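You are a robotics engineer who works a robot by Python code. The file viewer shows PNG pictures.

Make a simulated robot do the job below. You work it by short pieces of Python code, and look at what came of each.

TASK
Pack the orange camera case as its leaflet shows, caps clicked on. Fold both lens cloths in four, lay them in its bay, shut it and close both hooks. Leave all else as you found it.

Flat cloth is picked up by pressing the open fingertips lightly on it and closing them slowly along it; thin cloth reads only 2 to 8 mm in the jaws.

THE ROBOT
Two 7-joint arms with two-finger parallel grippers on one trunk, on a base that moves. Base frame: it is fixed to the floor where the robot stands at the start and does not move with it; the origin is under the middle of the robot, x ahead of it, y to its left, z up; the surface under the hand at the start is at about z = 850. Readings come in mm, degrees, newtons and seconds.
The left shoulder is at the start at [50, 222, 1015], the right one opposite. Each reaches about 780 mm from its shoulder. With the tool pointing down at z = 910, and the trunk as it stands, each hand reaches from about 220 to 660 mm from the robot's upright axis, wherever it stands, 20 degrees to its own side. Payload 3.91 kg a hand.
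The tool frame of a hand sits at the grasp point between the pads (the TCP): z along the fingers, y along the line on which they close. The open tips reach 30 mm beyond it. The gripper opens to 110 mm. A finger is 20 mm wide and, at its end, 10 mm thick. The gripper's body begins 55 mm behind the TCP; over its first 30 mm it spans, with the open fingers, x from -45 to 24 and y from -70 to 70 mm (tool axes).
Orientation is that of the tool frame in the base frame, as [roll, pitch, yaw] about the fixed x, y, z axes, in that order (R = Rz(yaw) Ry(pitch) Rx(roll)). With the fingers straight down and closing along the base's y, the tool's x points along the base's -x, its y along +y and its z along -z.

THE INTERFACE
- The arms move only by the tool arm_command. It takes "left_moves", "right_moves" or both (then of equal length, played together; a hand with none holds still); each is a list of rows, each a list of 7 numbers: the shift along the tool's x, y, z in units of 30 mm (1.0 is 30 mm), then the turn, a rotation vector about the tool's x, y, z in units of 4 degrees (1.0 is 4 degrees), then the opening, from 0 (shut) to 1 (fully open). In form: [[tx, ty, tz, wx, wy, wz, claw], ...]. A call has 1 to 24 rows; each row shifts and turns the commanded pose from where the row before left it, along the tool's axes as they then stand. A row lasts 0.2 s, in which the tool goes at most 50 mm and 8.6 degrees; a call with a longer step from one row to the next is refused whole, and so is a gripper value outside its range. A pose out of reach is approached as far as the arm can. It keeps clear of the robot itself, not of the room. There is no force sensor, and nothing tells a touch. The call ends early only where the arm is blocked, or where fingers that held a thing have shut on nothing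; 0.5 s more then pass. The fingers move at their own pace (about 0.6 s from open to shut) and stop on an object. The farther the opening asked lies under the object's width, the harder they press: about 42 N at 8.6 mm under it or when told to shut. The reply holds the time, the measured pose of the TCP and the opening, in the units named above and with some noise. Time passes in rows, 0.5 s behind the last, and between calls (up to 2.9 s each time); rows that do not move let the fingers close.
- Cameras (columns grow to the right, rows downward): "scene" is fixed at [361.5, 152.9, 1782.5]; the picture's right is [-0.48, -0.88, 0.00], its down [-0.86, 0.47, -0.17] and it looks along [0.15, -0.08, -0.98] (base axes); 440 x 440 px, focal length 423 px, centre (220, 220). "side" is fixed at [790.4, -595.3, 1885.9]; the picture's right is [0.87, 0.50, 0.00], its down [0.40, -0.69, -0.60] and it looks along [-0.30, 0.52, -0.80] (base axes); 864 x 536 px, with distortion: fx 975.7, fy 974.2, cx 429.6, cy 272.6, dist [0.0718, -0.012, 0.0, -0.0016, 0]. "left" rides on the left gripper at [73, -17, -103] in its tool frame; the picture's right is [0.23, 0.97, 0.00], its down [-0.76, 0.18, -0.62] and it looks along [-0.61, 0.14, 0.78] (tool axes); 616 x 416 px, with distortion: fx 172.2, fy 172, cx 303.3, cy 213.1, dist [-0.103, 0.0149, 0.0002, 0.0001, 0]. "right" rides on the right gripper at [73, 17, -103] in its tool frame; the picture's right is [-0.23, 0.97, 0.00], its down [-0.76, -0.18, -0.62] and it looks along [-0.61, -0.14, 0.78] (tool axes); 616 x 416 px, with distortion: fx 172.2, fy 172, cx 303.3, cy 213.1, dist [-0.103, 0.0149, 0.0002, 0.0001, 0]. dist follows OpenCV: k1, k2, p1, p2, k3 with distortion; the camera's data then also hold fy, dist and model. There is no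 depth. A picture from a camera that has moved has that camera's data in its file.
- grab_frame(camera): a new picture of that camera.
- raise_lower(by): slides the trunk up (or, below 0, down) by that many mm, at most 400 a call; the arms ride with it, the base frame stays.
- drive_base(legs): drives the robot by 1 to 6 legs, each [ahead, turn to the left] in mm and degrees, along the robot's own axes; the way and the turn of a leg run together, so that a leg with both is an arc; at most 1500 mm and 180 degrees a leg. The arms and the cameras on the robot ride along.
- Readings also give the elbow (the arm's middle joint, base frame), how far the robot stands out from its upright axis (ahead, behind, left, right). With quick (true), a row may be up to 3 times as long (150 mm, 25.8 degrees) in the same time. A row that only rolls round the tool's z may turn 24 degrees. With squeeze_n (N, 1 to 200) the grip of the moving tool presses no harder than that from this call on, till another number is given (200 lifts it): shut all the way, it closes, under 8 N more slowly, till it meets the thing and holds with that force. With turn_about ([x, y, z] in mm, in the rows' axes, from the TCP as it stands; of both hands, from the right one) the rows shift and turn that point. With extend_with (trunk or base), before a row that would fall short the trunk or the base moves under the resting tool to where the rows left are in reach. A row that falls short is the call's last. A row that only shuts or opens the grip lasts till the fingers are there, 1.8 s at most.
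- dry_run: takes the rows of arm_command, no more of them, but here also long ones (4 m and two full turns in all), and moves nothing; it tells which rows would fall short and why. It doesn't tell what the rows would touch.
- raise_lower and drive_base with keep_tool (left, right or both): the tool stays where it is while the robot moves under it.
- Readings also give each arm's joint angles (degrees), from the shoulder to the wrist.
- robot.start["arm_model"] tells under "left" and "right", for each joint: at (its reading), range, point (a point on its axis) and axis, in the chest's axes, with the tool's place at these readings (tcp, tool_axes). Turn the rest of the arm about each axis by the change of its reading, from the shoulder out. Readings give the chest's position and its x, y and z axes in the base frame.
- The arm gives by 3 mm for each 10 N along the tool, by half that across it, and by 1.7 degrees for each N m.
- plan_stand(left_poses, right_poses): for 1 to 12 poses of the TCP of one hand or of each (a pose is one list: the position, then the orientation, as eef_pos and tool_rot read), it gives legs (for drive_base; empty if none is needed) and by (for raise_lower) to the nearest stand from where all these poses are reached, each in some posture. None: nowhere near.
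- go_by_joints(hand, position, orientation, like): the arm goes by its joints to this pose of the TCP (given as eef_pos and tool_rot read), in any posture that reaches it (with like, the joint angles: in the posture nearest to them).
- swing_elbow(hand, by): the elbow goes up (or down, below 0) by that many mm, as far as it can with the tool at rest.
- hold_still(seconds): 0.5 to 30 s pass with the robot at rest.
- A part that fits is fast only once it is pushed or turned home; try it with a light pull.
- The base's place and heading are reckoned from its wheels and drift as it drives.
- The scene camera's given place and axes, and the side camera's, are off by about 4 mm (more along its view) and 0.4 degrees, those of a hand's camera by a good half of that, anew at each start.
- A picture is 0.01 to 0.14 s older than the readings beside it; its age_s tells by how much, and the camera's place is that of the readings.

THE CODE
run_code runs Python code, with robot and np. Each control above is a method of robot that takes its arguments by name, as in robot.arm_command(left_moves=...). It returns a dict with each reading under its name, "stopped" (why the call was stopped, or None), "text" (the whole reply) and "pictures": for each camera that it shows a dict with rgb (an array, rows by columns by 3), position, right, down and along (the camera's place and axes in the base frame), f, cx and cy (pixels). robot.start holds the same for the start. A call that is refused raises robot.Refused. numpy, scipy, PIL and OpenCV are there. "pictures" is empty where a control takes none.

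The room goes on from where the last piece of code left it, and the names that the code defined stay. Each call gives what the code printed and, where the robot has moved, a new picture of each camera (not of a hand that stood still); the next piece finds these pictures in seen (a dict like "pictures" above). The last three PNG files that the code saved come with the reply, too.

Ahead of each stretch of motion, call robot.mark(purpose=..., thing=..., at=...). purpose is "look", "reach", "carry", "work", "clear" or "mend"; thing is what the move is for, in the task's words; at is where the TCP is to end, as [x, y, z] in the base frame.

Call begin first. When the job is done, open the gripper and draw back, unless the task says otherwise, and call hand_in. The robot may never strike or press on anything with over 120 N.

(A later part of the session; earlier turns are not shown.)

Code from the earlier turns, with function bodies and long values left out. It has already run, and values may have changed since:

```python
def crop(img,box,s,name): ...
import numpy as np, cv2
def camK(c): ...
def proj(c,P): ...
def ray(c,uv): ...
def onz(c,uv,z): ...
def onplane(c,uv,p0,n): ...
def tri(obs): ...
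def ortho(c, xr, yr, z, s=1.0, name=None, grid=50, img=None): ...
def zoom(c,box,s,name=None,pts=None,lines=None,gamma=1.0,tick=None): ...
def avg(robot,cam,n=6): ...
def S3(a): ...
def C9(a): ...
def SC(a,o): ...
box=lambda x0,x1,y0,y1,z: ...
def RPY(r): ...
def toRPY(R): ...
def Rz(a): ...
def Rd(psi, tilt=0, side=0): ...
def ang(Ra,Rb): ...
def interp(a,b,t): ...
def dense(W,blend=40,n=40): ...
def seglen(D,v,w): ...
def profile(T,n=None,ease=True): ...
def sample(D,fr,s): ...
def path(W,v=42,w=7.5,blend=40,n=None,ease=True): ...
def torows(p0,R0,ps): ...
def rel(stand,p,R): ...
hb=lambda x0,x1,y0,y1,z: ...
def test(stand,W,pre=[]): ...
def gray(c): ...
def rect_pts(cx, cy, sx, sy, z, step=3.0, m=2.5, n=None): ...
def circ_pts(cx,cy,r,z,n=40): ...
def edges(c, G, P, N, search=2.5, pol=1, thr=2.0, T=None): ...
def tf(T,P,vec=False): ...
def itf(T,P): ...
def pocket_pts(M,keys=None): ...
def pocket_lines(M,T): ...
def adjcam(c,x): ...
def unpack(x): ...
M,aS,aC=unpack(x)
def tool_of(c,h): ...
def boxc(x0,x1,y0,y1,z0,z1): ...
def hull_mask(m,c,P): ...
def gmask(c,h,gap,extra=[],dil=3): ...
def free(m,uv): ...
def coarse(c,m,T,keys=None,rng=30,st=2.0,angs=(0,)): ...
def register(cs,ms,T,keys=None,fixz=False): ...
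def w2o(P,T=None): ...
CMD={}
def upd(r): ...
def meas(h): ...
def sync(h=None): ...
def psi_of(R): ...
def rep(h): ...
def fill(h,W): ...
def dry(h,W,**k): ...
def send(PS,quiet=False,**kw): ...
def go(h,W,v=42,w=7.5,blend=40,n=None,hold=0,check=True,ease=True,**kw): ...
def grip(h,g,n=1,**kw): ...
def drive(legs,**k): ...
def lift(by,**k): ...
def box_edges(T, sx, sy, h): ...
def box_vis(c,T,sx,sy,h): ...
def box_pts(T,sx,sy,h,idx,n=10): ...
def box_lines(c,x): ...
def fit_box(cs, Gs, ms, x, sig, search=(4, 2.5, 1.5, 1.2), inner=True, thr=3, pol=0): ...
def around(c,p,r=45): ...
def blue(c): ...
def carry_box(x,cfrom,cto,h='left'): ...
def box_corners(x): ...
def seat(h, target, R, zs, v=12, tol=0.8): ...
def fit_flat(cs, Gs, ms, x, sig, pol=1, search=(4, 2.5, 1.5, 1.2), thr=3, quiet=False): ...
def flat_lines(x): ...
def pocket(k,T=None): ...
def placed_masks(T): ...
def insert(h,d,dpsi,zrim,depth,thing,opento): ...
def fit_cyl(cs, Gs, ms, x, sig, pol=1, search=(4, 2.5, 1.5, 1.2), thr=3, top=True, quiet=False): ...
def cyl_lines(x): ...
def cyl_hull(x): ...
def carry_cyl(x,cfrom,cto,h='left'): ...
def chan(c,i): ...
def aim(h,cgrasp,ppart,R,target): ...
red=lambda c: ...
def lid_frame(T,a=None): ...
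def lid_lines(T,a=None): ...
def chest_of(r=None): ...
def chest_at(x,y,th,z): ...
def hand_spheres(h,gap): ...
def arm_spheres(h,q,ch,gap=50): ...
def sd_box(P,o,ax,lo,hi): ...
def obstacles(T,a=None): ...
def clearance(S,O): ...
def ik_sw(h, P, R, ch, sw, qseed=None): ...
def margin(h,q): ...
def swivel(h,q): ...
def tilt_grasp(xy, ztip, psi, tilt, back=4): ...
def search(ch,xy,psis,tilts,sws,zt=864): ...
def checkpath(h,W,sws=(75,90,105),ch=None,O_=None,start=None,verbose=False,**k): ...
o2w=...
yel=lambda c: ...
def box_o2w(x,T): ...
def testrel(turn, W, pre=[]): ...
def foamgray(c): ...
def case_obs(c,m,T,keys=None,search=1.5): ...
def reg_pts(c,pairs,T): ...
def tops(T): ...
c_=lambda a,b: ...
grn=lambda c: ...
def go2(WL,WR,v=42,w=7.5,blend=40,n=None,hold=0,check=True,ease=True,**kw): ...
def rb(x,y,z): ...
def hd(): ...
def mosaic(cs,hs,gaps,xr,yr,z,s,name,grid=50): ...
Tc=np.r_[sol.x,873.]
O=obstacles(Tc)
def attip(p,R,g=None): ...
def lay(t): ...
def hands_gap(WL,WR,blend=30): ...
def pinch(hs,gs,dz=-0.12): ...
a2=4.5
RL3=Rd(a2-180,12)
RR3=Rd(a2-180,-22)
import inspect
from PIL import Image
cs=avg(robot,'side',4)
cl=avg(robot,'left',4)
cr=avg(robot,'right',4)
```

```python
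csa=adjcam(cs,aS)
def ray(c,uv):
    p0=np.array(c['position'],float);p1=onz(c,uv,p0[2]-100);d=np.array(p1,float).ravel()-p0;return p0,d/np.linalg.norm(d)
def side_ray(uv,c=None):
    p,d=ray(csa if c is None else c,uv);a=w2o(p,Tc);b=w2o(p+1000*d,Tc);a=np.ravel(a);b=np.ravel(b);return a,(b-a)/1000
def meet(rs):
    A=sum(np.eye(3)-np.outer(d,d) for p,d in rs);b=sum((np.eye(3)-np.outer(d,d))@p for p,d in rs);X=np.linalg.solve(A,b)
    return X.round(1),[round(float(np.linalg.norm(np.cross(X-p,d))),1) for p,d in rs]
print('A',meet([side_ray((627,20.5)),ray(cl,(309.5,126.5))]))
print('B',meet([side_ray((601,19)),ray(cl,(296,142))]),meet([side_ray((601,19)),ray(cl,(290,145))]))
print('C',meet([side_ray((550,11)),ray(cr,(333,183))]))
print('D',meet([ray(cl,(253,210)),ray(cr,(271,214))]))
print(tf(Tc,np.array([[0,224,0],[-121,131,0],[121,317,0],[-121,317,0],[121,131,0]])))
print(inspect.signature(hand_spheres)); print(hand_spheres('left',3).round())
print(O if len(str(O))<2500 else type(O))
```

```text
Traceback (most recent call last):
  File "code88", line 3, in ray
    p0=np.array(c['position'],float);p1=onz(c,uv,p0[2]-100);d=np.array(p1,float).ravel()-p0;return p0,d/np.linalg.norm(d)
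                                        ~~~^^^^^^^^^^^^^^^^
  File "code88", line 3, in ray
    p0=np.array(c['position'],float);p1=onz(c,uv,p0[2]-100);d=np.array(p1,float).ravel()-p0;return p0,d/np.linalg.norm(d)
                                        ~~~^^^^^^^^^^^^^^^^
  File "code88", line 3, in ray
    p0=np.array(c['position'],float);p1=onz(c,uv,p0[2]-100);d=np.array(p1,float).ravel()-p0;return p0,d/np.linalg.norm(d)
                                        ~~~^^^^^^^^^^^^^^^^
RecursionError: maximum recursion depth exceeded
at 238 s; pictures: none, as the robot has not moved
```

```python
import dis
dis.dis(onz); dis.dis(tri); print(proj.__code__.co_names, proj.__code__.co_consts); print(cl.keys(), csa.keys())
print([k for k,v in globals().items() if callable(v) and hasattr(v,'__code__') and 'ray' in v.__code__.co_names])
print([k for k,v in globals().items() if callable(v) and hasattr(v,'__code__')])
```

```text
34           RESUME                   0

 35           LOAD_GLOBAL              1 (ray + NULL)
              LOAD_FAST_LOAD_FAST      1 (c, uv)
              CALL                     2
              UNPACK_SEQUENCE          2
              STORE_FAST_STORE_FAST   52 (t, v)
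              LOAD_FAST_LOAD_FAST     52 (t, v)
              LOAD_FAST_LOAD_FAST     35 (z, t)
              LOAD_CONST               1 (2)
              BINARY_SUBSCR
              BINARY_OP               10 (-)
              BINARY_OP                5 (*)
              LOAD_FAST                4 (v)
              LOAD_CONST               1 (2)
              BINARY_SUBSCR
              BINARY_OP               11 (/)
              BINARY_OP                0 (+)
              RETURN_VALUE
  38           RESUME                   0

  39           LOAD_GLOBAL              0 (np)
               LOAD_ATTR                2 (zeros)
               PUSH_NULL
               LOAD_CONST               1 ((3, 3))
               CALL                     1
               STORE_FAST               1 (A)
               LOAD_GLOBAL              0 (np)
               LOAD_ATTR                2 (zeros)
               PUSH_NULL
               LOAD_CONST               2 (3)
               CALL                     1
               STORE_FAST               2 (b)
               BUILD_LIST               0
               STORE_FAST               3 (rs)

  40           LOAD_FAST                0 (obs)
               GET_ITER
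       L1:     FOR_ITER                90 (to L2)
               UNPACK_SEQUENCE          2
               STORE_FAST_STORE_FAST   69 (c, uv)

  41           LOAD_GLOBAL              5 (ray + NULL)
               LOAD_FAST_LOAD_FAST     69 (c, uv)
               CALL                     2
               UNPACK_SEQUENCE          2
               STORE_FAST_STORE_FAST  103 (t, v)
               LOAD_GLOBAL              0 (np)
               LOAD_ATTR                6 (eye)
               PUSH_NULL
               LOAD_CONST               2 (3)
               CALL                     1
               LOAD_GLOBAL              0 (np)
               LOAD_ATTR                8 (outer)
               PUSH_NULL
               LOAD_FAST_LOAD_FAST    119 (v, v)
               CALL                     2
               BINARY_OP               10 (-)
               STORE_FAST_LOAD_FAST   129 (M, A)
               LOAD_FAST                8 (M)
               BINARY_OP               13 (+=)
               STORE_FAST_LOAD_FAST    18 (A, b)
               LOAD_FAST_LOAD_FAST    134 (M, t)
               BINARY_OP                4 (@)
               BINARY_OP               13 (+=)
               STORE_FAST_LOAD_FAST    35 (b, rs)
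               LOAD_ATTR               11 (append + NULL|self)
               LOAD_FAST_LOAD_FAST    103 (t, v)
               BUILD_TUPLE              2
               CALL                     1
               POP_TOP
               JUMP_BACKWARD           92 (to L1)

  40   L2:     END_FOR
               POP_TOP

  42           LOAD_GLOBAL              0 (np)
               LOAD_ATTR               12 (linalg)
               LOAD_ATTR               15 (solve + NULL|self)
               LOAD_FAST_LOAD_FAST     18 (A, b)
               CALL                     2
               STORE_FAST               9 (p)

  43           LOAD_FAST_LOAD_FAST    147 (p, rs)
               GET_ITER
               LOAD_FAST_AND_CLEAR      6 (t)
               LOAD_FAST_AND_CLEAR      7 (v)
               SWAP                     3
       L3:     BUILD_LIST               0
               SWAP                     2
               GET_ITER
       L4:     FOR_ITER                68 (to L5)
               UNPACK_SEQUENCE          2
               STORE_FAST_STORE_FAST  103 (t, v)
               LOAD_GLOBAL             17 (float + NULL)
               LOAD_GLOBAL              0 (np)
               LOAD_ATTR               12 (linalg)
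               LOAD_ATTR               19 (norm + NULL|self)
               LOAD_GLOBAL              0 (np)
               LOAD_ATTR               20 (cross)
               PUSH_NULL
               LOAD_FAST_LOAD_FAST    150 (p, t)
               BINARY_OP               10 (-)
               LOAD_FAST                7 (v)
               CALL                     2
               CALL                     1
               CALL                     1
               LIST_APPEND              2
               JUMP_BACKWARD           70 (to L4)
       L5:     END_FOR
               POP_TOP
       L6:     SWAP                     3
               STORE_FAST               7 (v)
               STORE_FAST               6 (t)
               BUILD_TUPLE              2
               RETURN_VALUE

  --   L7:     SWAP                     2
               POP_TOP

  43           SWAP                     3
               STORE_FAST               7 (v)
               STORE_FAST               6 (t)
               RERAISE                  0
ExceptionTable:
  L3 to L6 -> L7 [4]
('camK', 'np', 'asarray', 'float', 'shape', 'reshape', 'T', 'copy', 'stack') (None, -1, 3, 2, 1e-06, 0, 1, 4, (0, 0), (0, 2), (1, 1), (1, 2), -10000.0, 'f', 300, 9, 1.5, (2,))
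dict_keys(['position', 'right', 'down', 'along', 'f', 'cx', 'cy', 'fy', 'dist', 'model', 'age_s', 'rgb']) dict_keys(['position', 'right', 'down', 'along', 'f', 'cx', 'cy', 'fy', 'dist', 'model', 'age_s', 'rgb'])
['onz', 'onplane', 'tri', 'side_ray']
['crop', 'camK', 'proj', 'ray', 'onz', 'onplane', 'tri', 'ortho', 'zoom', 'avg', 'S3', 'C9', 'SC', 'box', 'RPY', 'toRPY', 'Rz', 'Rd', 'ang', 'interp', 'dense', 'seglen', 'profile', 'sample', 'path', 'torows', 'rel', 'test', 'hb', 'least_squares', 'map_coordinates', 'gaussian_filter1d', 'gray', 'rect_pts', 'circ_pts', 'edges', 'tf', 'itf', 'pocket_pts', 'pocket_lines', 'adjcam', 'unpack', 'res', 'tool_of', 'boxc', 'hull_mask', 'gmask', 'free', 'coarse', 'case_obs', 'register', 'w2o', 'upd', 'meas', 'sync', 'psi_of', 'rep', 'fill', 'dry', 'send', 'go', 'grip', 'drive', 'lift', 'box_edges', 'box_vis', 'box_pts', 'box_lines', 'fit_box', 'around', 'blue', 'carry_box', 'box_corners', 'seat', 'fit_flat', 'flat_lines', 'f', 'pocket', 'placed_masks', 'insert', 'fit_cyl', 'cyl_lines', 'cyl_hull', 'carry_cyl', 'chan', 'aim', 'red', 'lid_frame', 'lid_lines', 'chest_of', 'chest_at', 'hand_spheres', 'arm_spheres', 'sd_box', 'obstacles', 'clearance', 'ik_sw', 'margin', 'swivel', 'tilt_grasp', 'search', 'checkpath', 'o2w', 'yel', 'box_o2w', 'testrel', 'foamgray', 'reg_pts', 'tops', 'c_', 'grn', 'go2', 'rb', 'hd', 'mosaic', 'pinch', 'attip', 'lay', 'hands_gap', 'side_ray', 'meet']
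at 238 s; pictures: none, as the robot has not moved
```

```python
def ray(c,uv):
    K=np.array([[c['f'],0,c['cx']],[0,c.get('fy') or c['f'],c['cy']],[0,0,1.]]);d=np.array(c.get('dist') if c.get('dist') is not None else np.zeros(5),float)
    xy=cv2.undistortPointsIter(np.array(uv,float).reshape(1,1,2),K,d,None,None,(cv2.TERM_CRITERIA_COUNT|cv2.TERM_CRITERIA_EPS,200,1e-9)).ravel()
    Rm=np.array([c['right'],c['down'],c['along']],float)
    v=np.linalg.solve(Rm,np.r_[xy,1]);return np.array(c['position'],float),v/np.linalg.norm(v)
for c_k,uv in ((cl,(100,60)),(cr,(500,300)),(csa,(600,20))):
    t,v=ray(c_k,uv);print(proj(c_k,t+200*v))
print('A',meet([side_ray((627,20.5)),ray(cl,(309.5,126.5))]))
print('B',meet([side_ray((601,19)),ray(cl,(296,142))]),meet([side_ray((601,19)),ray(cl,(290,145))]))
print('C',meet([side_ray((550,11)),ray(cr,(333,183))]))
print('D',meet([ray(cl,(253,210)),ray(cr,(271,214))]))
print(tf(Tc,np.array([[0,224,0],[-121,131,0],[121,317,0],[-121,317,0],[121,131,0]])))
print(hand_spheres('left',3).round().tolist())
print(O if len(str(O))<2500 else type(O))
```

```text
[99.99 60.  ]
[500.01 300.  ]
[600.  20.]
A (array([472.7, 644.1, 900.7]), [0.8, 0.8])
B (array([431.8, 653. , 878.7]), [3.3, 3.3]) (array([426.8, 659.6, 875.4]), [0.4, 0.4])
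C (array([363.1, 602.5, 905. ]), [3.0, 3.0])
D (array([340.7, 689. , 941.3]), [1.6, 1.6])
[[524.82 379.13 873.  ]
 [408.78 280.   873.  ]
 [640.86 478.25 873.  ]
 [399.18 465.75 873.  ]
 [650.46 292.5  873.  ]]
[[-10.0, -55.0, -72.0, 19.0], [-10.0, -55.0, -95.0, 19.0], [10.0, -55.0, -72.0, 19.0], [10.0, -55.0, -95.0, 19.0], [-10.0, -28.0, -72.0, 19.0], [-10.0, -28.0, -95.0, 19.0], [10.0, -28.0, -72.0, 19.0], [10.0, -28.0, -95.0, 19.0], [-10.0, 0.0, -72.0, 19.0], [-10.0, 0.0, -95.0, 19.0], [10.0, 0.0, -72.0, 19.0], [10.0, 0.0, -95.0, 19.0], [-10.0, 28.0, -72.0, 19.0], [-10.0, 28.0, -95.0, 19.0], [10.0, 28.0, -72.0, 19.0], [10.0, 28.0, -95.0, 19.0], [-10.0, 55.0, -72.0, 19.0], [-10.0, 55.0, -95.0, 19.0], [10.0, 55.0, -72.0, 19.0], [10.0, 55.0, -95.0, 19.0], [-32.0, 0.0, -68.0, 19.0], [-32.0, 0.0, -88.0, 19.0], [0.0, 0.0, -120.0, 42.0], [0.0, 0.0, -150.0, 42.0], [45.0, 0.0, -118.0, 12.0], [78.0, -17.0, -108.0, 22.0], [-4.0, -10.0, -50.0, 9.0], [4.0, -10.0, -50.0, 9.0], [-4.0, -10.0, -39.0, 9.0], [4.0, -10.0, -39.0, 9.0], [-4.0, -10.0, -29.0, 9.0], [4.0, -10.0, -29.0, 9.0], [-4.0, -10.0, -18.0, 9.0], [4.0, -10.0, -18.0, 9.0], [-4.0, -10.0, -8.0, 9.0], [4.0, -10.0, -8.0, 9.0], [-4.0, -10.0, 3.0, 9.0], [4.0, -10.0, 3.0, 9.0], [-4.0, -6.0, 13.0, 6.0], [4.0, -6.0, 13.0, 6.0], [-4.0, -6.0, 24.0, 6.0], [4.0, -6.0, 24.0, 6.0], [-4.0, 10.0, -50.0, 9.0], [4.0, 10.0, -50.0, 9.0], [-4.0, 10.0, -39.0, 9.0], [4.0, 10.0, -39.0, 9.0], [-4.0, 10.0, -29.0, 9.0], [4.0, 10.0, -29.0, 9.0], [-4.0, 10.0, -18.0, 9.0], [4.0, 10.0, -18.0, 9.0], [-4.0, 10.0, -8.0, 9.0], [4.0, 10.0, -8.0, 9.0], [-4.0, 10.0, 3.0, 9.0], [4.0, 10.0, 3.0, 9.0], [-4.0, 6.0, 13.0, 6.0], [4.0, 6.0, 13.0, 6.0], [-4.0, 6.0, 24.0, 6.0], [4.0, 6.0, 24.0, 6.0]]
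{'lid plate': (array([663.71, 162.01, 884.5 ]), [array([0.28, 0.01, 0.96]), array([ 0.96,  0.05, -0.28]), array([-0.05,  1.  ,  0.  ])], [0, 30, -128], [260, 35, 321]), 'lid left': (array([663.71, 162.01, 884.5 ]), [array([0.28, 0.01, 0.96]), array([ 0.96,  0.05, -0.28]), array([-0.05,  1.  ,  0.  ])], [0, 0, 316], [260, 35, 321]), 'lid right': (array([663.71, 162.01, 884.5 ]), [array([0.28, 0.01, 0.96]), array([ 0.96,  0.05, -0.28]), array([-0.05,  1.  ,  0.  ])], [0, 0, -128], [260, 35, -123]), 'lid front': (array([663.71, 162.01, 884.5 ]), [array([0.28, 0.01, 0.96]), array([ 0.96,  0.05, -0.28]), array([-0.05,  1.  ,  0.  ])], [255, 0, -128], [272, 35, 321]), 'handle': (array([663.71, 162.01, 884.5 ]), [array([0.28, 0.01, 0.96]), array([ 0.96,  0.05, -0.28]), array([-0.05,  1.  ,  0.  ])], [260, 3, 45], [284, 22, 147]), 'leaflet': (array([743.14, -12.29, 853.  ]), [array([ 0.5 , -0.02,  0.87]), array([ 0.87, -0.03, -0.5 ]), array([0.04, 1.  , 0.  ])], [0, 0, -137], [330, 6, 292]), 'strut': (array([830.07, -15.69, 850.  ]), [array([ 1.  , -0.04,  0.  ]), array([0.04, 1.  , 0.  ]), array([0., 0., 1.])], [0, -100, 0], [100, 255, 170]), 'wall': (array([990.01, 363.35, 850.  ]), [array([1.  , 0.05, 0.  ]), array([-0.05,  1.  ,  0.  ]), [0, 0, 1]], [0, -2000, -900], [300, 2000, 2000])}
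at 238 s; pictures: none, as the robot has not moved
```

```python
def shifted(c,dz):
    d=dict(c);d['position']=np.array(c['position'],float)+[0,0,dz];return d
cl0=shifted(cl,883.4-1025.2);cr0=shifted(cr,883.5-1024.9)
print('pinch: left cam',[onz(cl0,u,851).round(1).tolist() for u in ((181,145),(198,146),(401,191))])
print('pinch: right cam',[onz(cr0,u,851).round(1).tolist() for u in ((176,110),(189,101),(214,225),(391,45),(414,193))])
cl1=shifted(cl,920.7-1025.2);cr1=shifted(cr,920.2-1024.9)
print('lift40')
print(meet([ray(cl1,(203.5,139.5)),ray(cr1,(202.5,131))]),meet([ray(cl1,(228,133)),ray(cr1,(218.5,113))]),meet([ray(cl1,(376.5,164)),ray(cr1,(359,70))]))
print([onz(cr1,u,851).round(1).tolist() for u in ((228,218),(382,188))])
print('now D', meet([ray(cl,(253,210)),ray(cr,(271,214))]), 'B in right cam',proj(cr,np.array([429,657,877.])),'A',proj(cr,np.array([472.7,644.1,900.7])))
cl=avg(robot,'left',10);cr=avg(robot,'right',10)
def enh(c,box,s,name):
    im=c['rgb'][box[1]:box[3],box[0]:box[2]].astype(np.float32)
    im=cv2.resize(im,None,fx=s,fy=s,interpolation=cv2.INTER_CUBIC);bl=cv2.GaussianBlur(im,(0,0),s*1.5);im=im+1.5*(im-bl)
    Image.fromarray(np.clip((im/255).clip(0,1)**0.8*255,0,255).astype(np.uint8)).save(name)
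enh(cl,(240,115,345,240),7,'/tmp/a.png');enh(cr,(250,70,350,230),6,'/tmp/b.png')
```

```text
pinch: left cam [[466.8, 746.8, 851.0], [469.8, 732.7, 851.0], [483.1, 556.6, 851.0]]
pinch: right cam [[464.5, 743.3, 851.0], [468.8, 727.8, 851.0], [350.2, 734.3, 851.0], [480.8, 553.4, 851.0], [361.0, 537.2, 851.0]]
lift40
(array([451. , 746.3, 850. ]), [0.9, 0.9]) (array([465.3, 721.5, 850.5]), [0.5, 0.5]) (array([480.8, 570.8, 850.4]), [0.6, 0.6])
[[345.9, 739.0, 851.0], [361.4, 553.6, 851.0]]
now D (array([340.7, 689. , 941.3]), [1.6, 1.6]) B in right cam [291.36 143.42] A [293.44 106.37]
at 238 s; pictures: a.png, b.png
```

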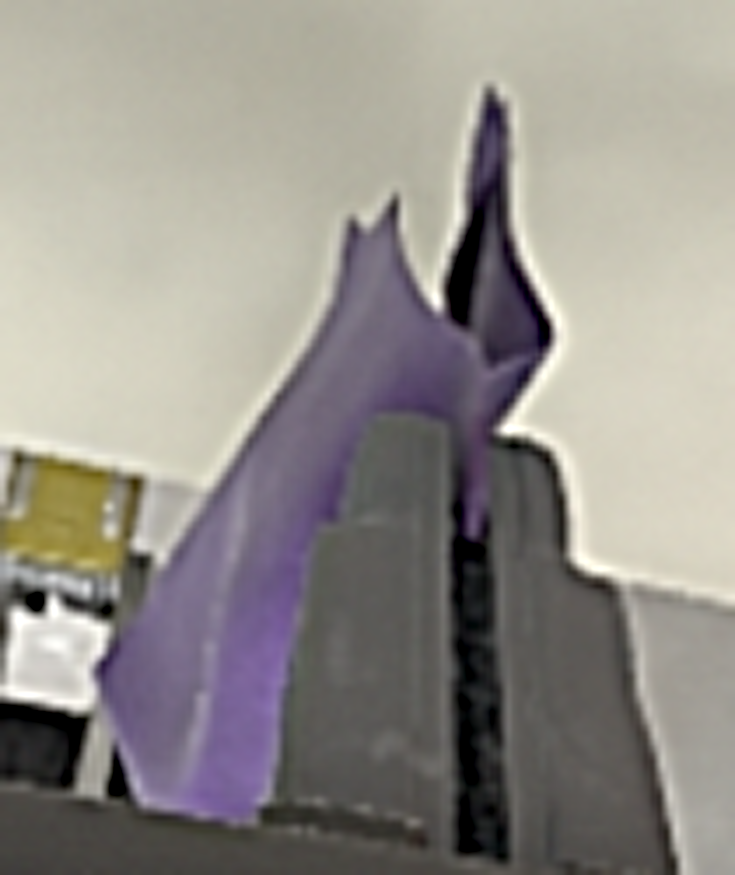

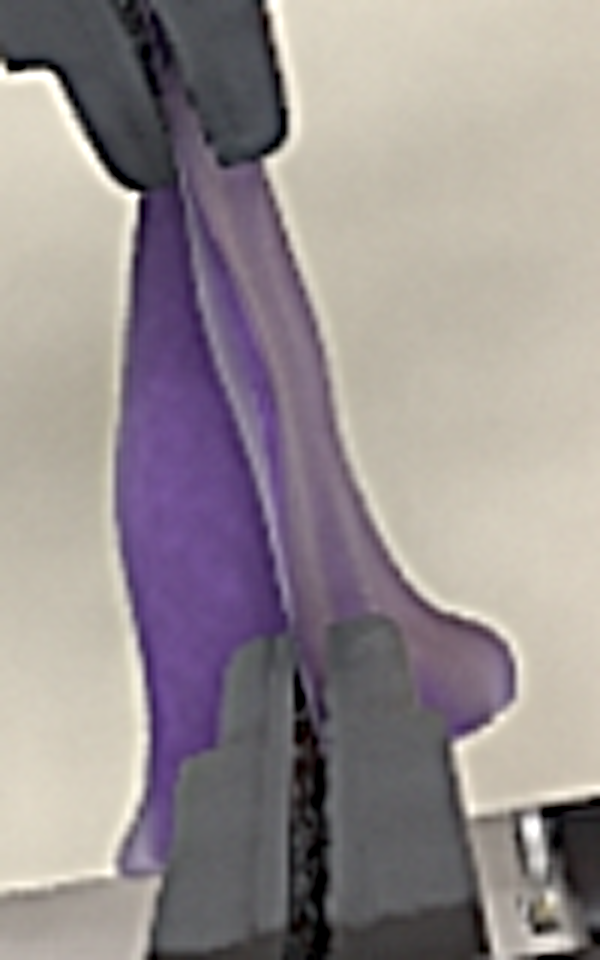

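```python
from scipy.spatial.transform import Rotation as Rot
def Rx_(a): return Rot.from_euler('x',a,degrees=True).as_matrix()
def VR(yaw,side=0): return Rz(yaw)@Rx_(side)
PAIR={}
def pair_set(yaw):
    t={h:CMD[h][0]+30*CMD[h][1][:,2] for h in ('left','right')};c=(t['left']+t['right'])/2;R=VR(yaw)
    PAIR['pose']=(c,R,float(CMD['left'][2]));PAIR['rel']={h:(R.T@(CMD[h][0]-c),R.T@CMD[h][1]) for h in t};return c
def pair_rows(W,v=36,w=7,blend=30,n=None,ease=True,start=None):
    Wf=[start or PAIR['pose']]
    for p,R,g in W: Wf.append((np.array(p,float),Wf[-1][1] if R is None else R,Wf[-1][2] if g is None else g))
    D=dense(Wf,blend);s=np.r_[0,np.cumsum(seglen(D,v,w))];PS=sample(D,profile(s[-1],n,ease),s)
    return {h:[(p+R@o,R@Rr,g) for p,R,g in PS] for h,(o,Rr) in PAIR['rel'].items()},Wf[-1]
def dry2(PS):
    n=len(PS['left']);idx=np.linspace(0,n-1,min(24,n)).round().astype(int)
    return robot.dry_run(**{h+'_moves':torows(CMD[h][0],CMD[h][1],[PS[h][i] for i in idx]) for h in PS})['text']
def pair_go(W,check=True,hold=0,**k):
    PS,end=pair_rows(W,**k)
    if check:
        t=dry2(PS)
        if 'short' in t or 'every row' not in t: raise RuntimeError(t)
    r=send({h:PS[h]+[PS[h][-1]]*hold for h in PS});PAIR['pose']=end;return r
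c0=pair_set(a2);print(c0)
W=[([455,655,996],VR(93),0),([460,655,972],None,0),([498,657,950],None,0),([495,657,930],None,0),([495,657,853],None,0)]
PS,_=pair_rows(W);print(len(PS['left']));print(dry2(PS))
```

```text
[420.25 639.25 996.35]
19
every row is in reach
at 238 s; pictures: scene, side
```

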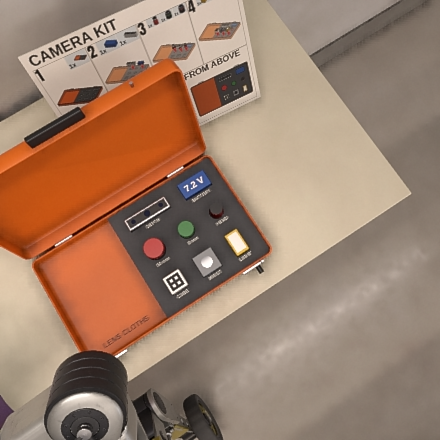

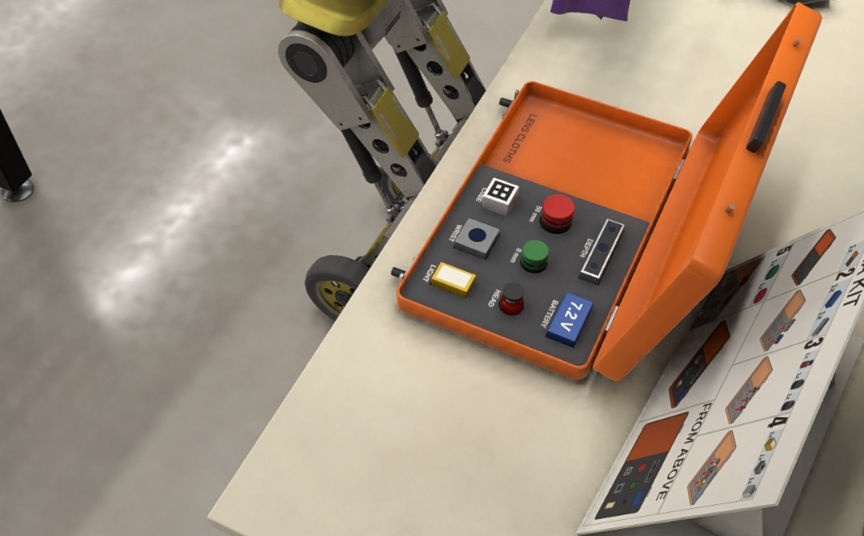

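```python
robot.mark(purpose='mend',thing='purple lens cloth',at=[495,655,960])
r=pair_go([([455,612,996],VR(93),0)],v=30,w=7)
r=pair_go([([460,612,972],None,0),([496,614,950],None,0),([492,614,930],None,0)],v=12,blend=12)
cl=avg(robot,'left',3);cs=avg(robot,'side',3)
zoom(cl,(190,90,430,270),4,'/tmp/a.png',gamma=0.7)
zoom(cs,(520,0,760,130),4,'/tmp/b.png',gamma=0.7)
```

```text
left t 241.2 pos [ 451.9  659.1 1024.9] d [-0.39  0.04  0.21] dang 0.29 psi -87.2 gap 2.4 q [106  22 -90  99 109 -82 -14] elbow [ 348.  968. 1185.] chest z 1105.1 
right t 241.2 pos [ 458.1  559.9 1024.6] d [ 0.13 -0.05  0.13] dang 0.22 psi -86.9 gap 3.0 q [104  46 -88 110 -68  77 -25] elbow [ 341.  229. 1159.] chest z 1105.1 
left t 244.3 pos [489.2 661.4 959. ] d [-0.09  0.34  0.31] dang 0.39 psi -86.8 gap 2.4 q [ 98  20 -94  93 102 -77 -20] elbow [ 360.  961. 1149.] chest z 1108.1 
right t 244.3 pos [495.3 561.8 959.1] d [ 0.33 -0.15  0.63] dang 0.22 psi -87.0 gap 3.0 q [ 96  43 -93 103 -74  71 -31] elbow [ 354.  240. 1132.] chest z 1108.1
at 244 s; pictures: scene, right, left, side, a.png, b.png
```

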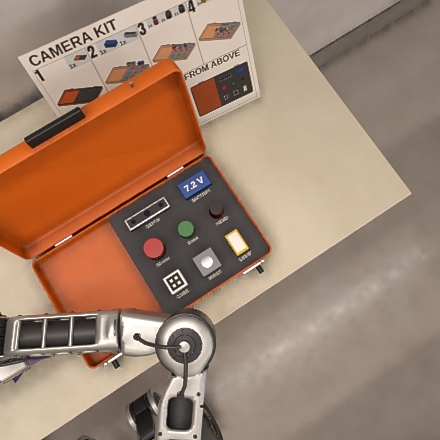

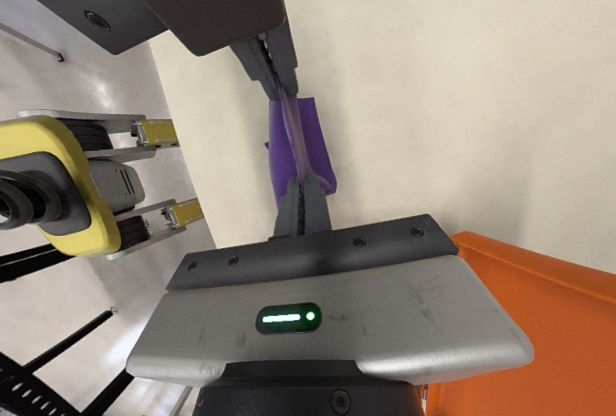

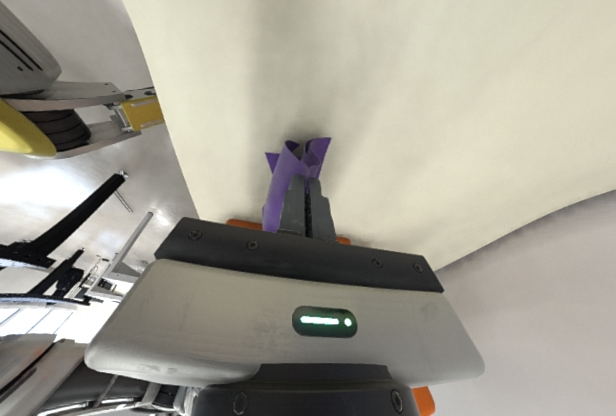

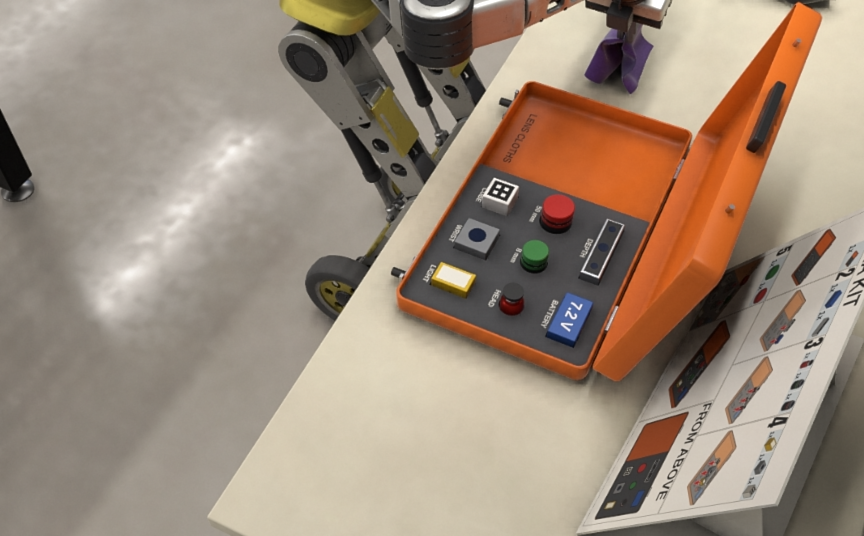

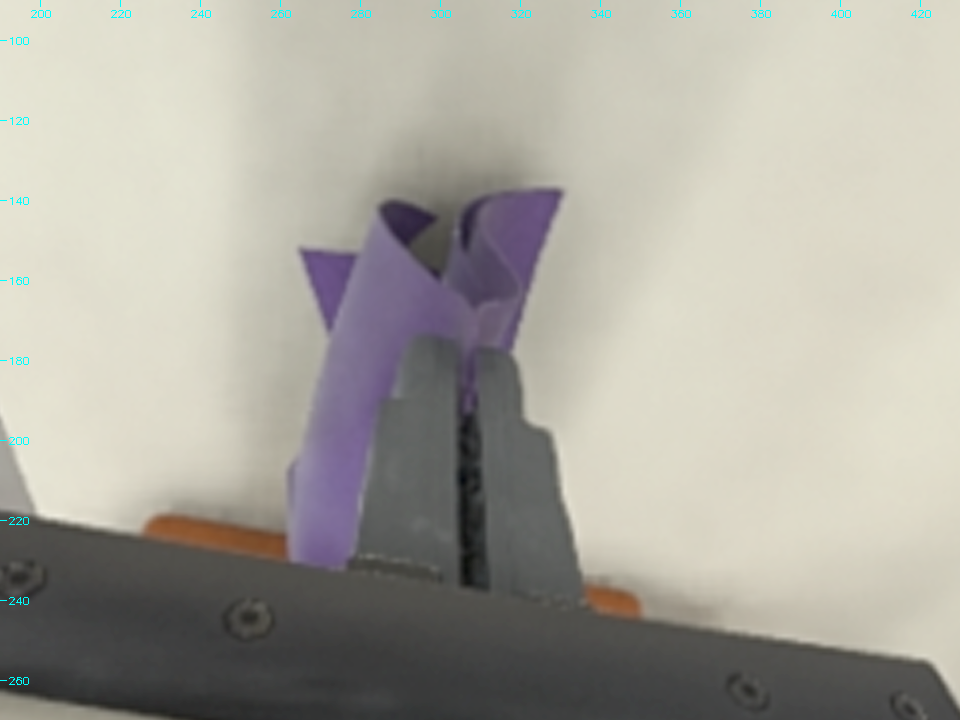

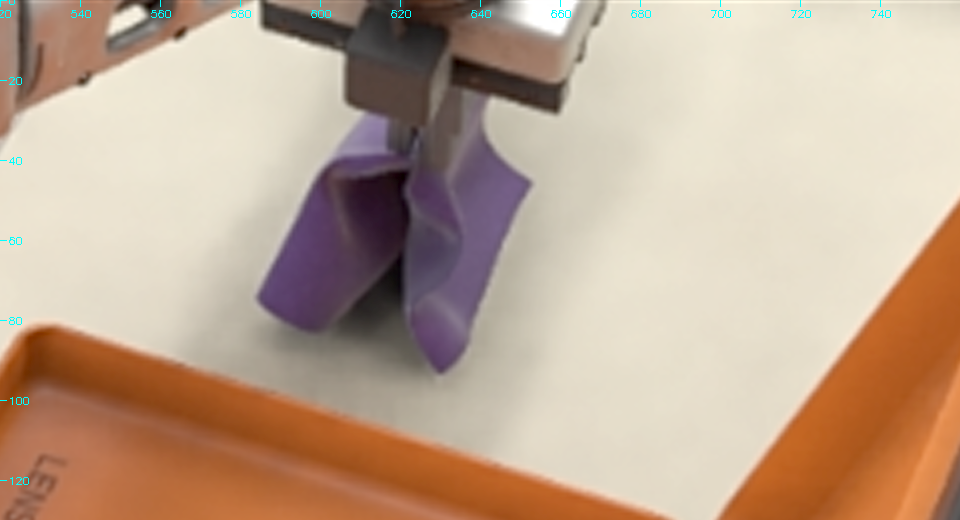

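```python
robot.mark(purpose='mend',thing='purple lens cloth',at=[578,664,900])
r=pair_go([([520,615,924],None,0),([558,617,896],None,0),([580,618,870],None,0)],v=14,blend=15)
cl=avg(robot,'left',3);cs=avg(robot,'side',3);cr=avg(robot,'right',3)
zoom(cl,(130,70,430,270),3,'/tmp/a.png',gamma=0.7)
zoom(cs,(520,0,760,130),4,'/tmp/b.png',gamma=0.7)
```

```text
left t 247.1 pos [576.5 665.6 898.9] d [-0.79  0.54  0.21] dang 0.39 psi -86.8 gap 2.4 q [ 91  11 -97  66 101 -75 -38] elbow [ 376.  914. 1110.] chest z 1106.6 
right t 247.1 pos [583.2 566.7 899.5] d [0.23 0.75 1.03] dang 0.22 psi -87.0 gap 3.0 q [ 89  32 -95  77 -73  69 -48] elbow [ 385.  291. 1102.] chest z 1106.6
at 247 s; pictures: scene, right, left, side, a.png, b.png
```

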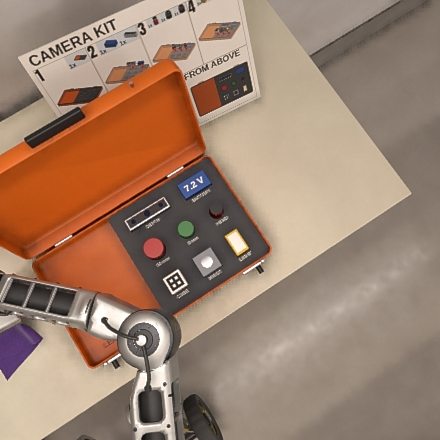

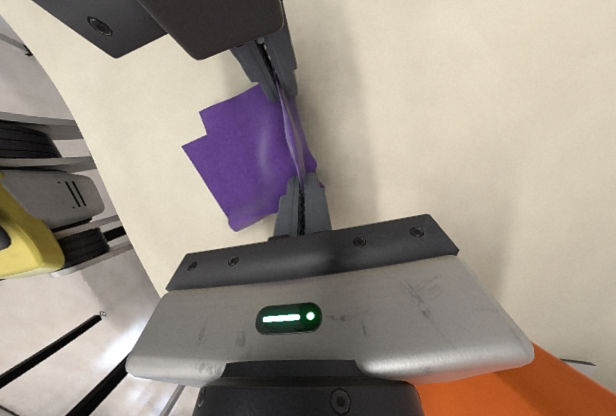

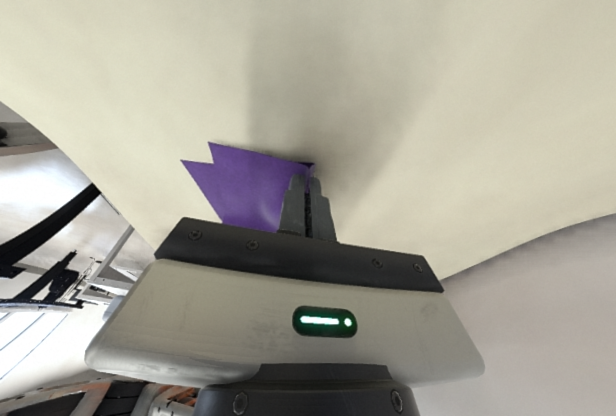

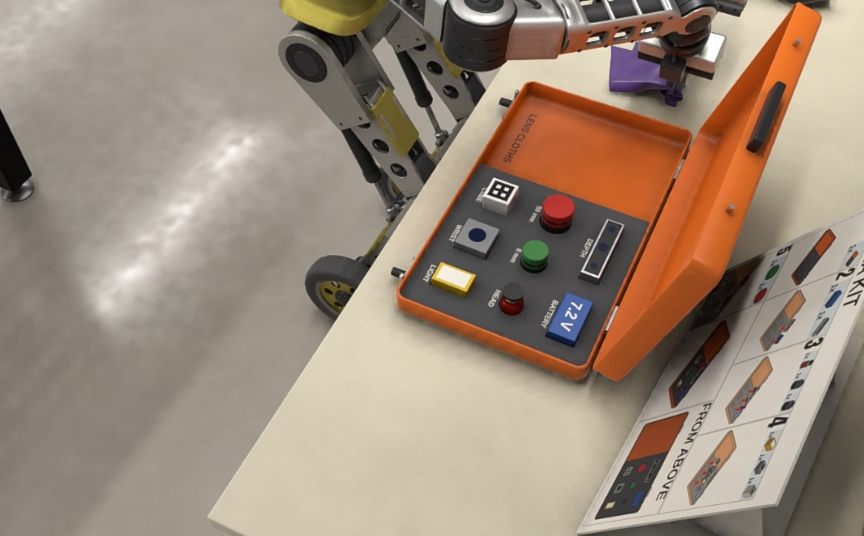

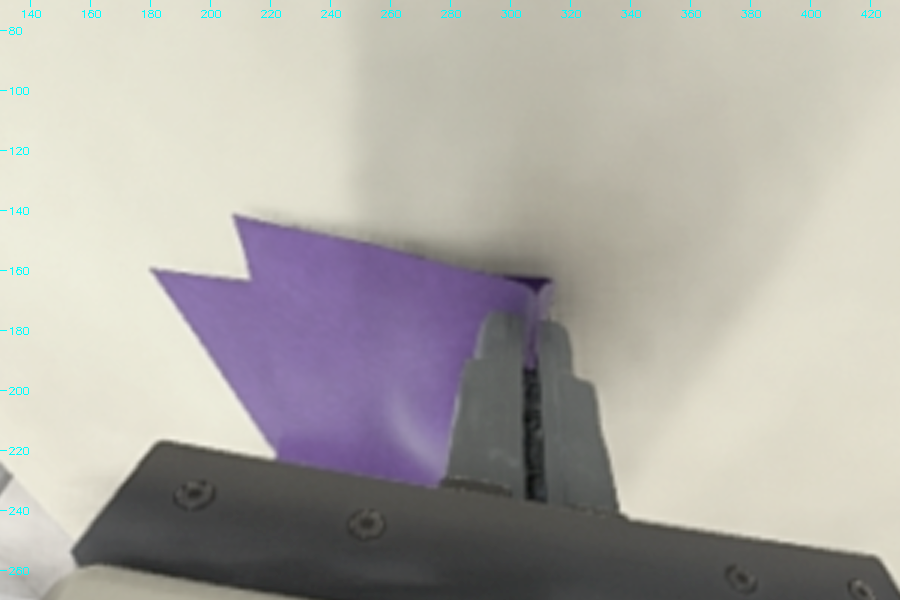

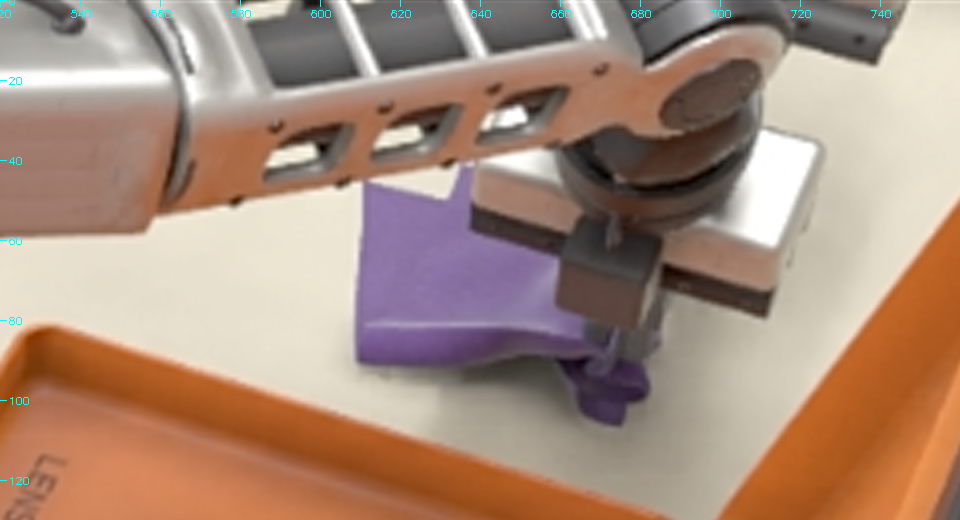

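```python
csa=adjcam(cs,aS)
print('top',meet([ray(cl,(208,141)),ray(cr,(199,111))]),'low',meet([ray(cl,(180.5,159)),ray(cr,(181.5,146))]))
print('fold corner',meet([side_ray((609.5,90)),ray(cr,(232,231))]),meet([side_ray((610.5,45)),ray(cr,(181.5,146))]))
mosaic([cr,cl],['right','left'],[3,3],(400,660),(500,760),851,3,'/tmp/a.png',grid=20)
zoom(cr,(160,60,360,250),4,'/tmp/b.png',gamma=0.7)
```

```text
top (array([488. , 666.9, 849.3]), [0.5, 0.5]) low (array([456.8, 638.7, 848.2]), [0.3, 0.3])
fold corner (array([494.7, 537.6, 852.7]), [1.9, 1.9]) (array([456.8, 638.9, 848.7]), [0.6, 0.6])
at 247 s; pictures: a.png, b.png
```

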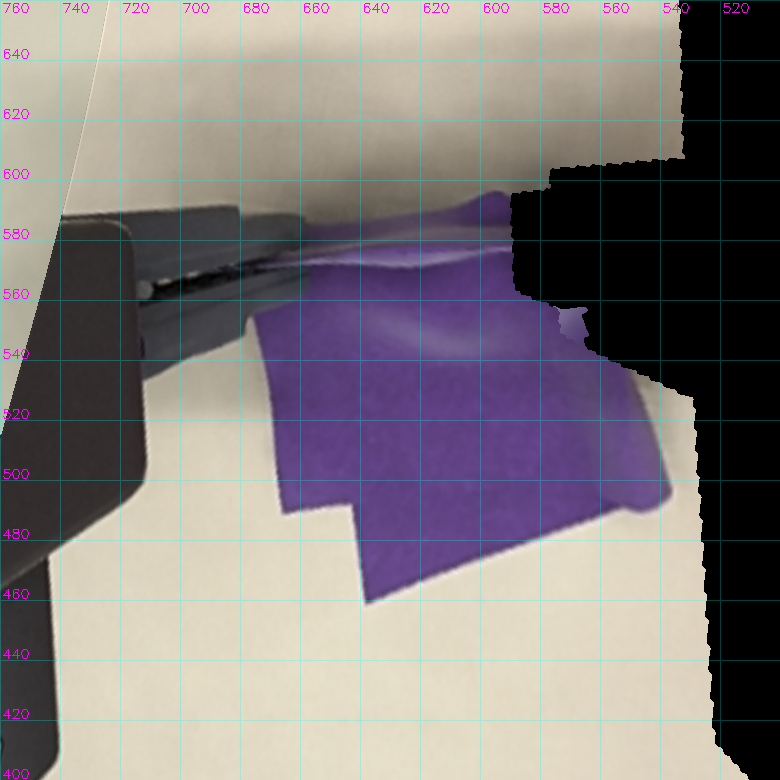

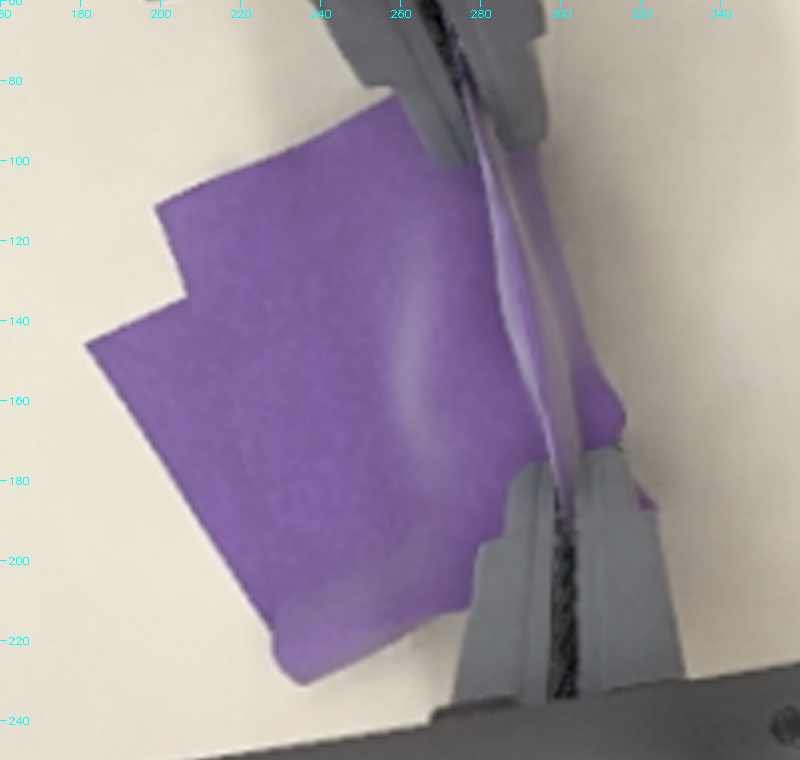

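```python
robot.mark(purpose='mend',thing='purple lens cloth',at=[495,660,945])
r=pair_go([([580,618,868],None,36)],n=2,ease=False,hold=1,check=False)
r=pair_go([([578,618,905],None,44),([500,612,925],None,56)],v=28,blend=20)
cl=avg(robot,'left',4);cs=avg(robot,'side',3);cr=avg(robot,'right',4)
mosaic([cr,cl],['right','left'],[56,56],(400,660),(500,760),851,3,'/tmp/a.png',grid=20)
zoom(cr,(220,60,440,250),4,'/tmp/b.png',gamma=0.7)
zoom(cl,(220,80,440,250),4,'/tmp/c.png',gamma=0.7)
```

```text
left t 248.0 pos [576.7 666.1 897.1] d [-0.59  1.04  0.41] dang 0.39 psi -86.8 gap 35.9 q [ 91  11 -97  66 101 -75 -38] elbow [ 376.  915. 1109.] chest z 1106.5 
right t 248.0 pos [583.3 565.8 897.4] d [ 0.33 -0.15  0.93] dang 0.22 psi -87.0 gap 36.2 q [ 89  32 -95  78 -73  69 -48] elbow [ 384.  290. 1101.] chest z 1106.5 
left t 249.8 pos [497.4 659.6 954.3] d [0.11 0.54 0.61] dang 0.20 psi -86.8 gap 57.0 q [ 98  19 -95  90 102 -77 -21] elbow [ 362.  955. 1147.] chest z 1106.5 
right t 249.8 pos [503.4 559.9 954.6] d [ 0.43 -0.05  1.13] dang 0.32 psi -87.2 gap 57.0 q [ 96  42 -93 102 -74  71 -32] elbow [ 356.  243. 1130.] chest z 1106.5
at 250 s; pictures: scene, right, left, side, a.png, b.png, c.png
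```

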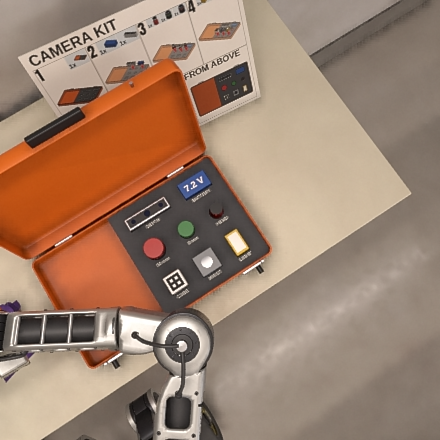

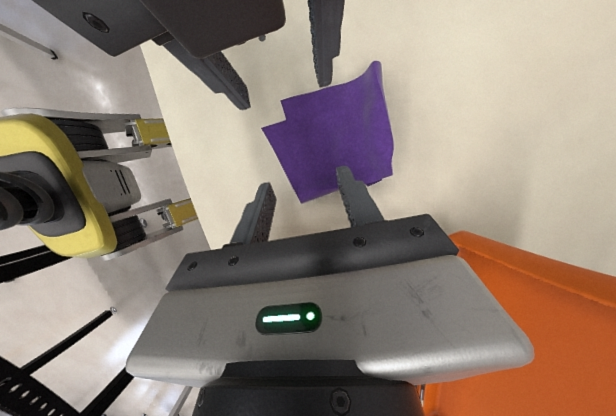

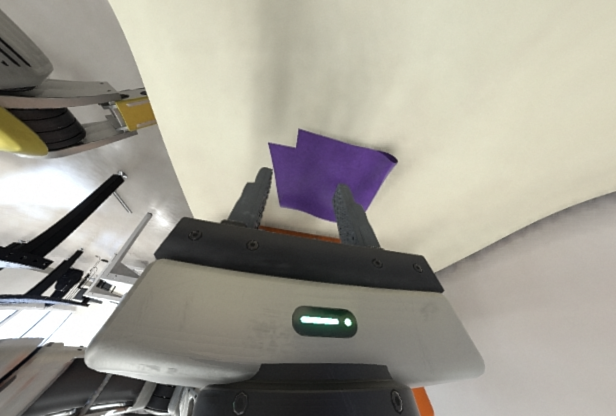

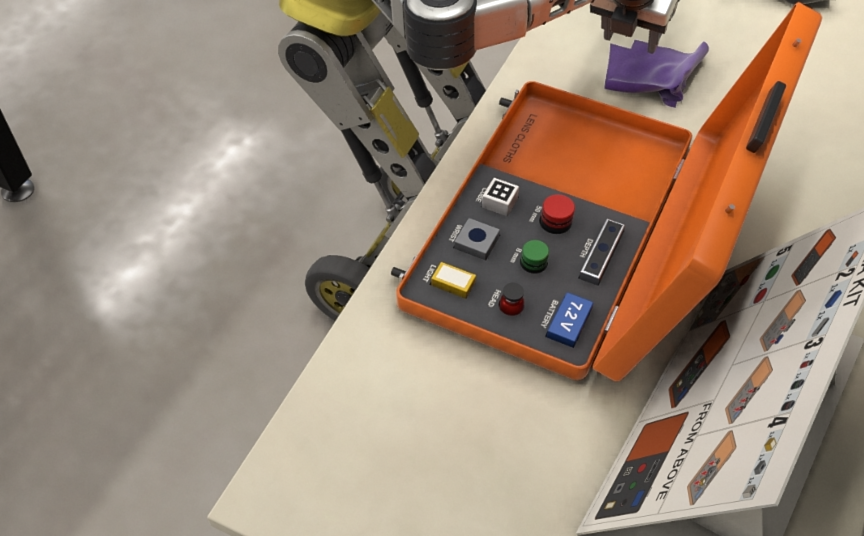

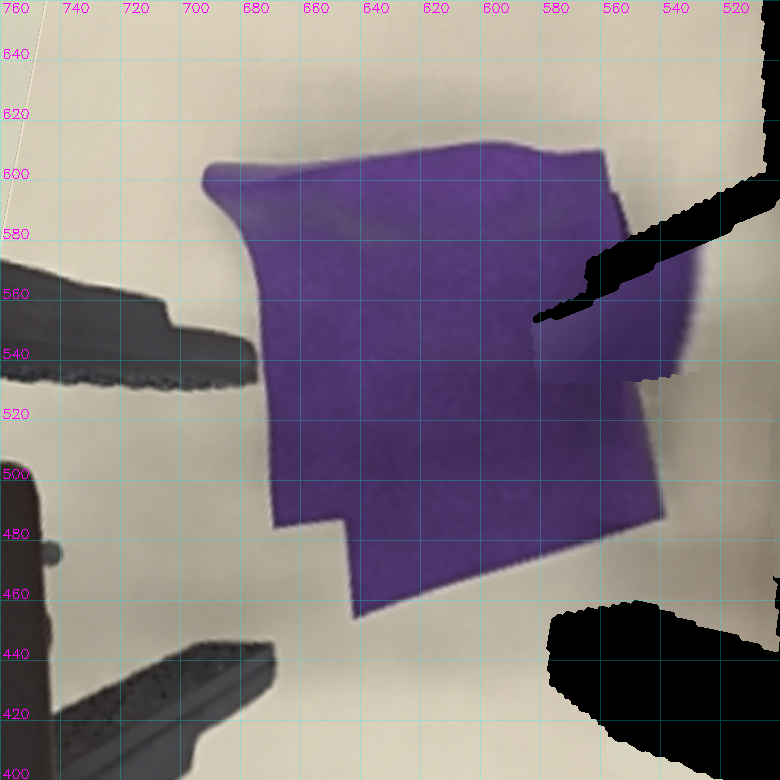

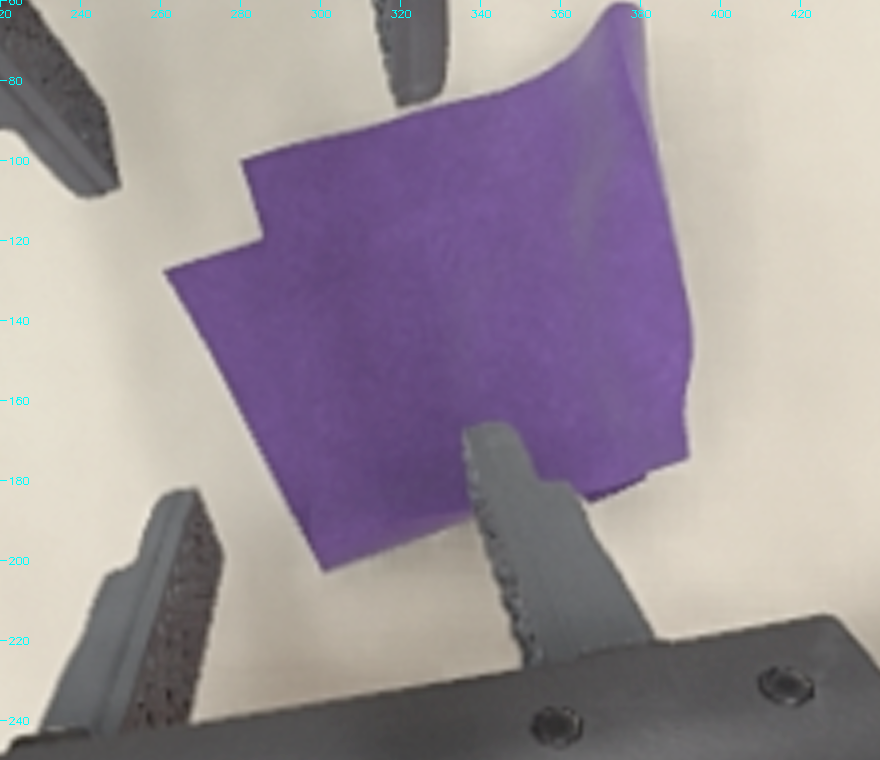

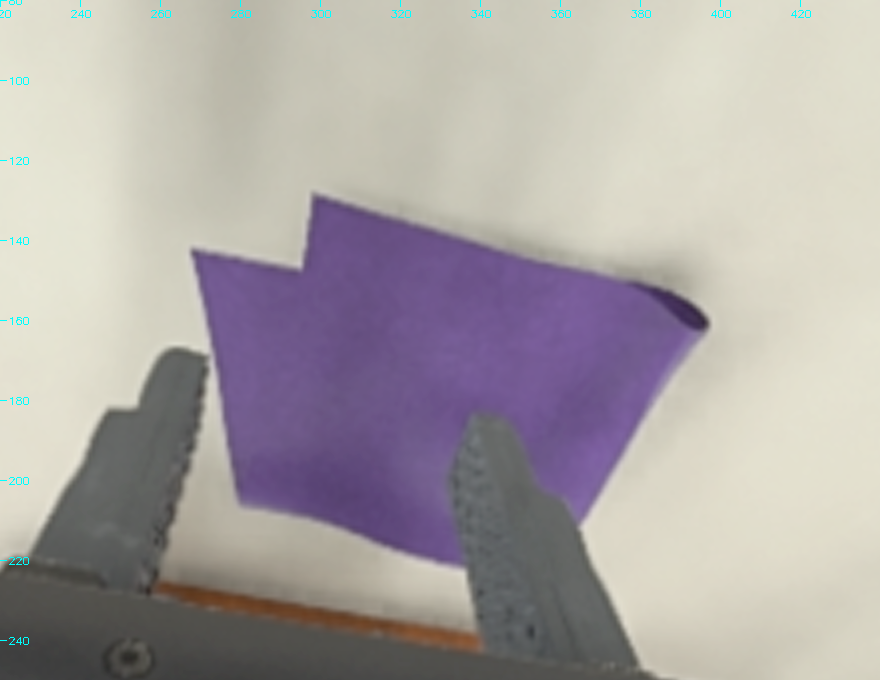

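```python
cs=avg(robot,'side',12);csa=adjcam(cs,aS)
pts=[o2w(np.array([x,540,851.])) for x in (480,500,520,540,560,580,600)]
uv=proj(csa,np.array(pts).reshape(-1,3));print(uv.round(1))
im=cs['rgb'][25:115,590:720].astype(np.float32);s=8
im=cv2.resize(im,None,fx=s,fy=s,interpolation=cv2.INTER_CUBIC);im=im+1.0*(im-cv2.GaussianBlur(im,(0,0),12))
im=(np.clip(im/255,0,1)**0.6*255).astype(np.uint8).copy()
for u in uv: cv2.circle(im,(int((u[0]-590+.5)*s),int((u[1]-25+.5)*s)),3,(0,255,0),-1)
Image.fromarray(im).save('/tmp/a.png')
cl=avg(robot,'left',10);cr=avg(robot,'right',10)
def stretch(c,box,s,name):
    g=c['rgb'][box[1]:box[3],box[0]:box[2]].astype(np.float32);m=(g[...,2]>g[...,1]+15);v=g.sum(2);lo,hi=np.percentile(v[m],[1,97])
    Image.fromarray(cv2.resize(np.clip((v-lo)/(hi-lo)*255,0,255).astype(np.uint8),None,fx=s,fy=s,interpolation=cv2.INTER_CUBIC)).save(name)
stretch(cl,(255,115,410,230),6,'/tmp/b.png');stretch(cr,(250,55,405,210),5,'/tmp/c.png')
print('T',meet([ray(cl,(298,128)),ray(cr,(280.3,100))]),'L',meet([ray(cl,(267.5,142)),ray(cr,(260.8,127.5))]),'F',meet([ray(cl,(279.5,206)),ray(cr,(301,203))]))
```

```text
[[600.3  85.9]
 [612.3  90.1]
 [624.5  94.3]
 [636.7  98.6]
 [649.  102.9]
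 [661.5 107.3]
 [674.  111.7]]
T (array([483.6, 669. , 849.8]), [0.7, 0.7]) L (array([453.2, 642.5, 849.9]), [0.6, 0.6]) F (array([487.3, 538.7, 853. ]), [1.0, 1.0])
at 250 s; pictures: a.png, b.png, c.png
```

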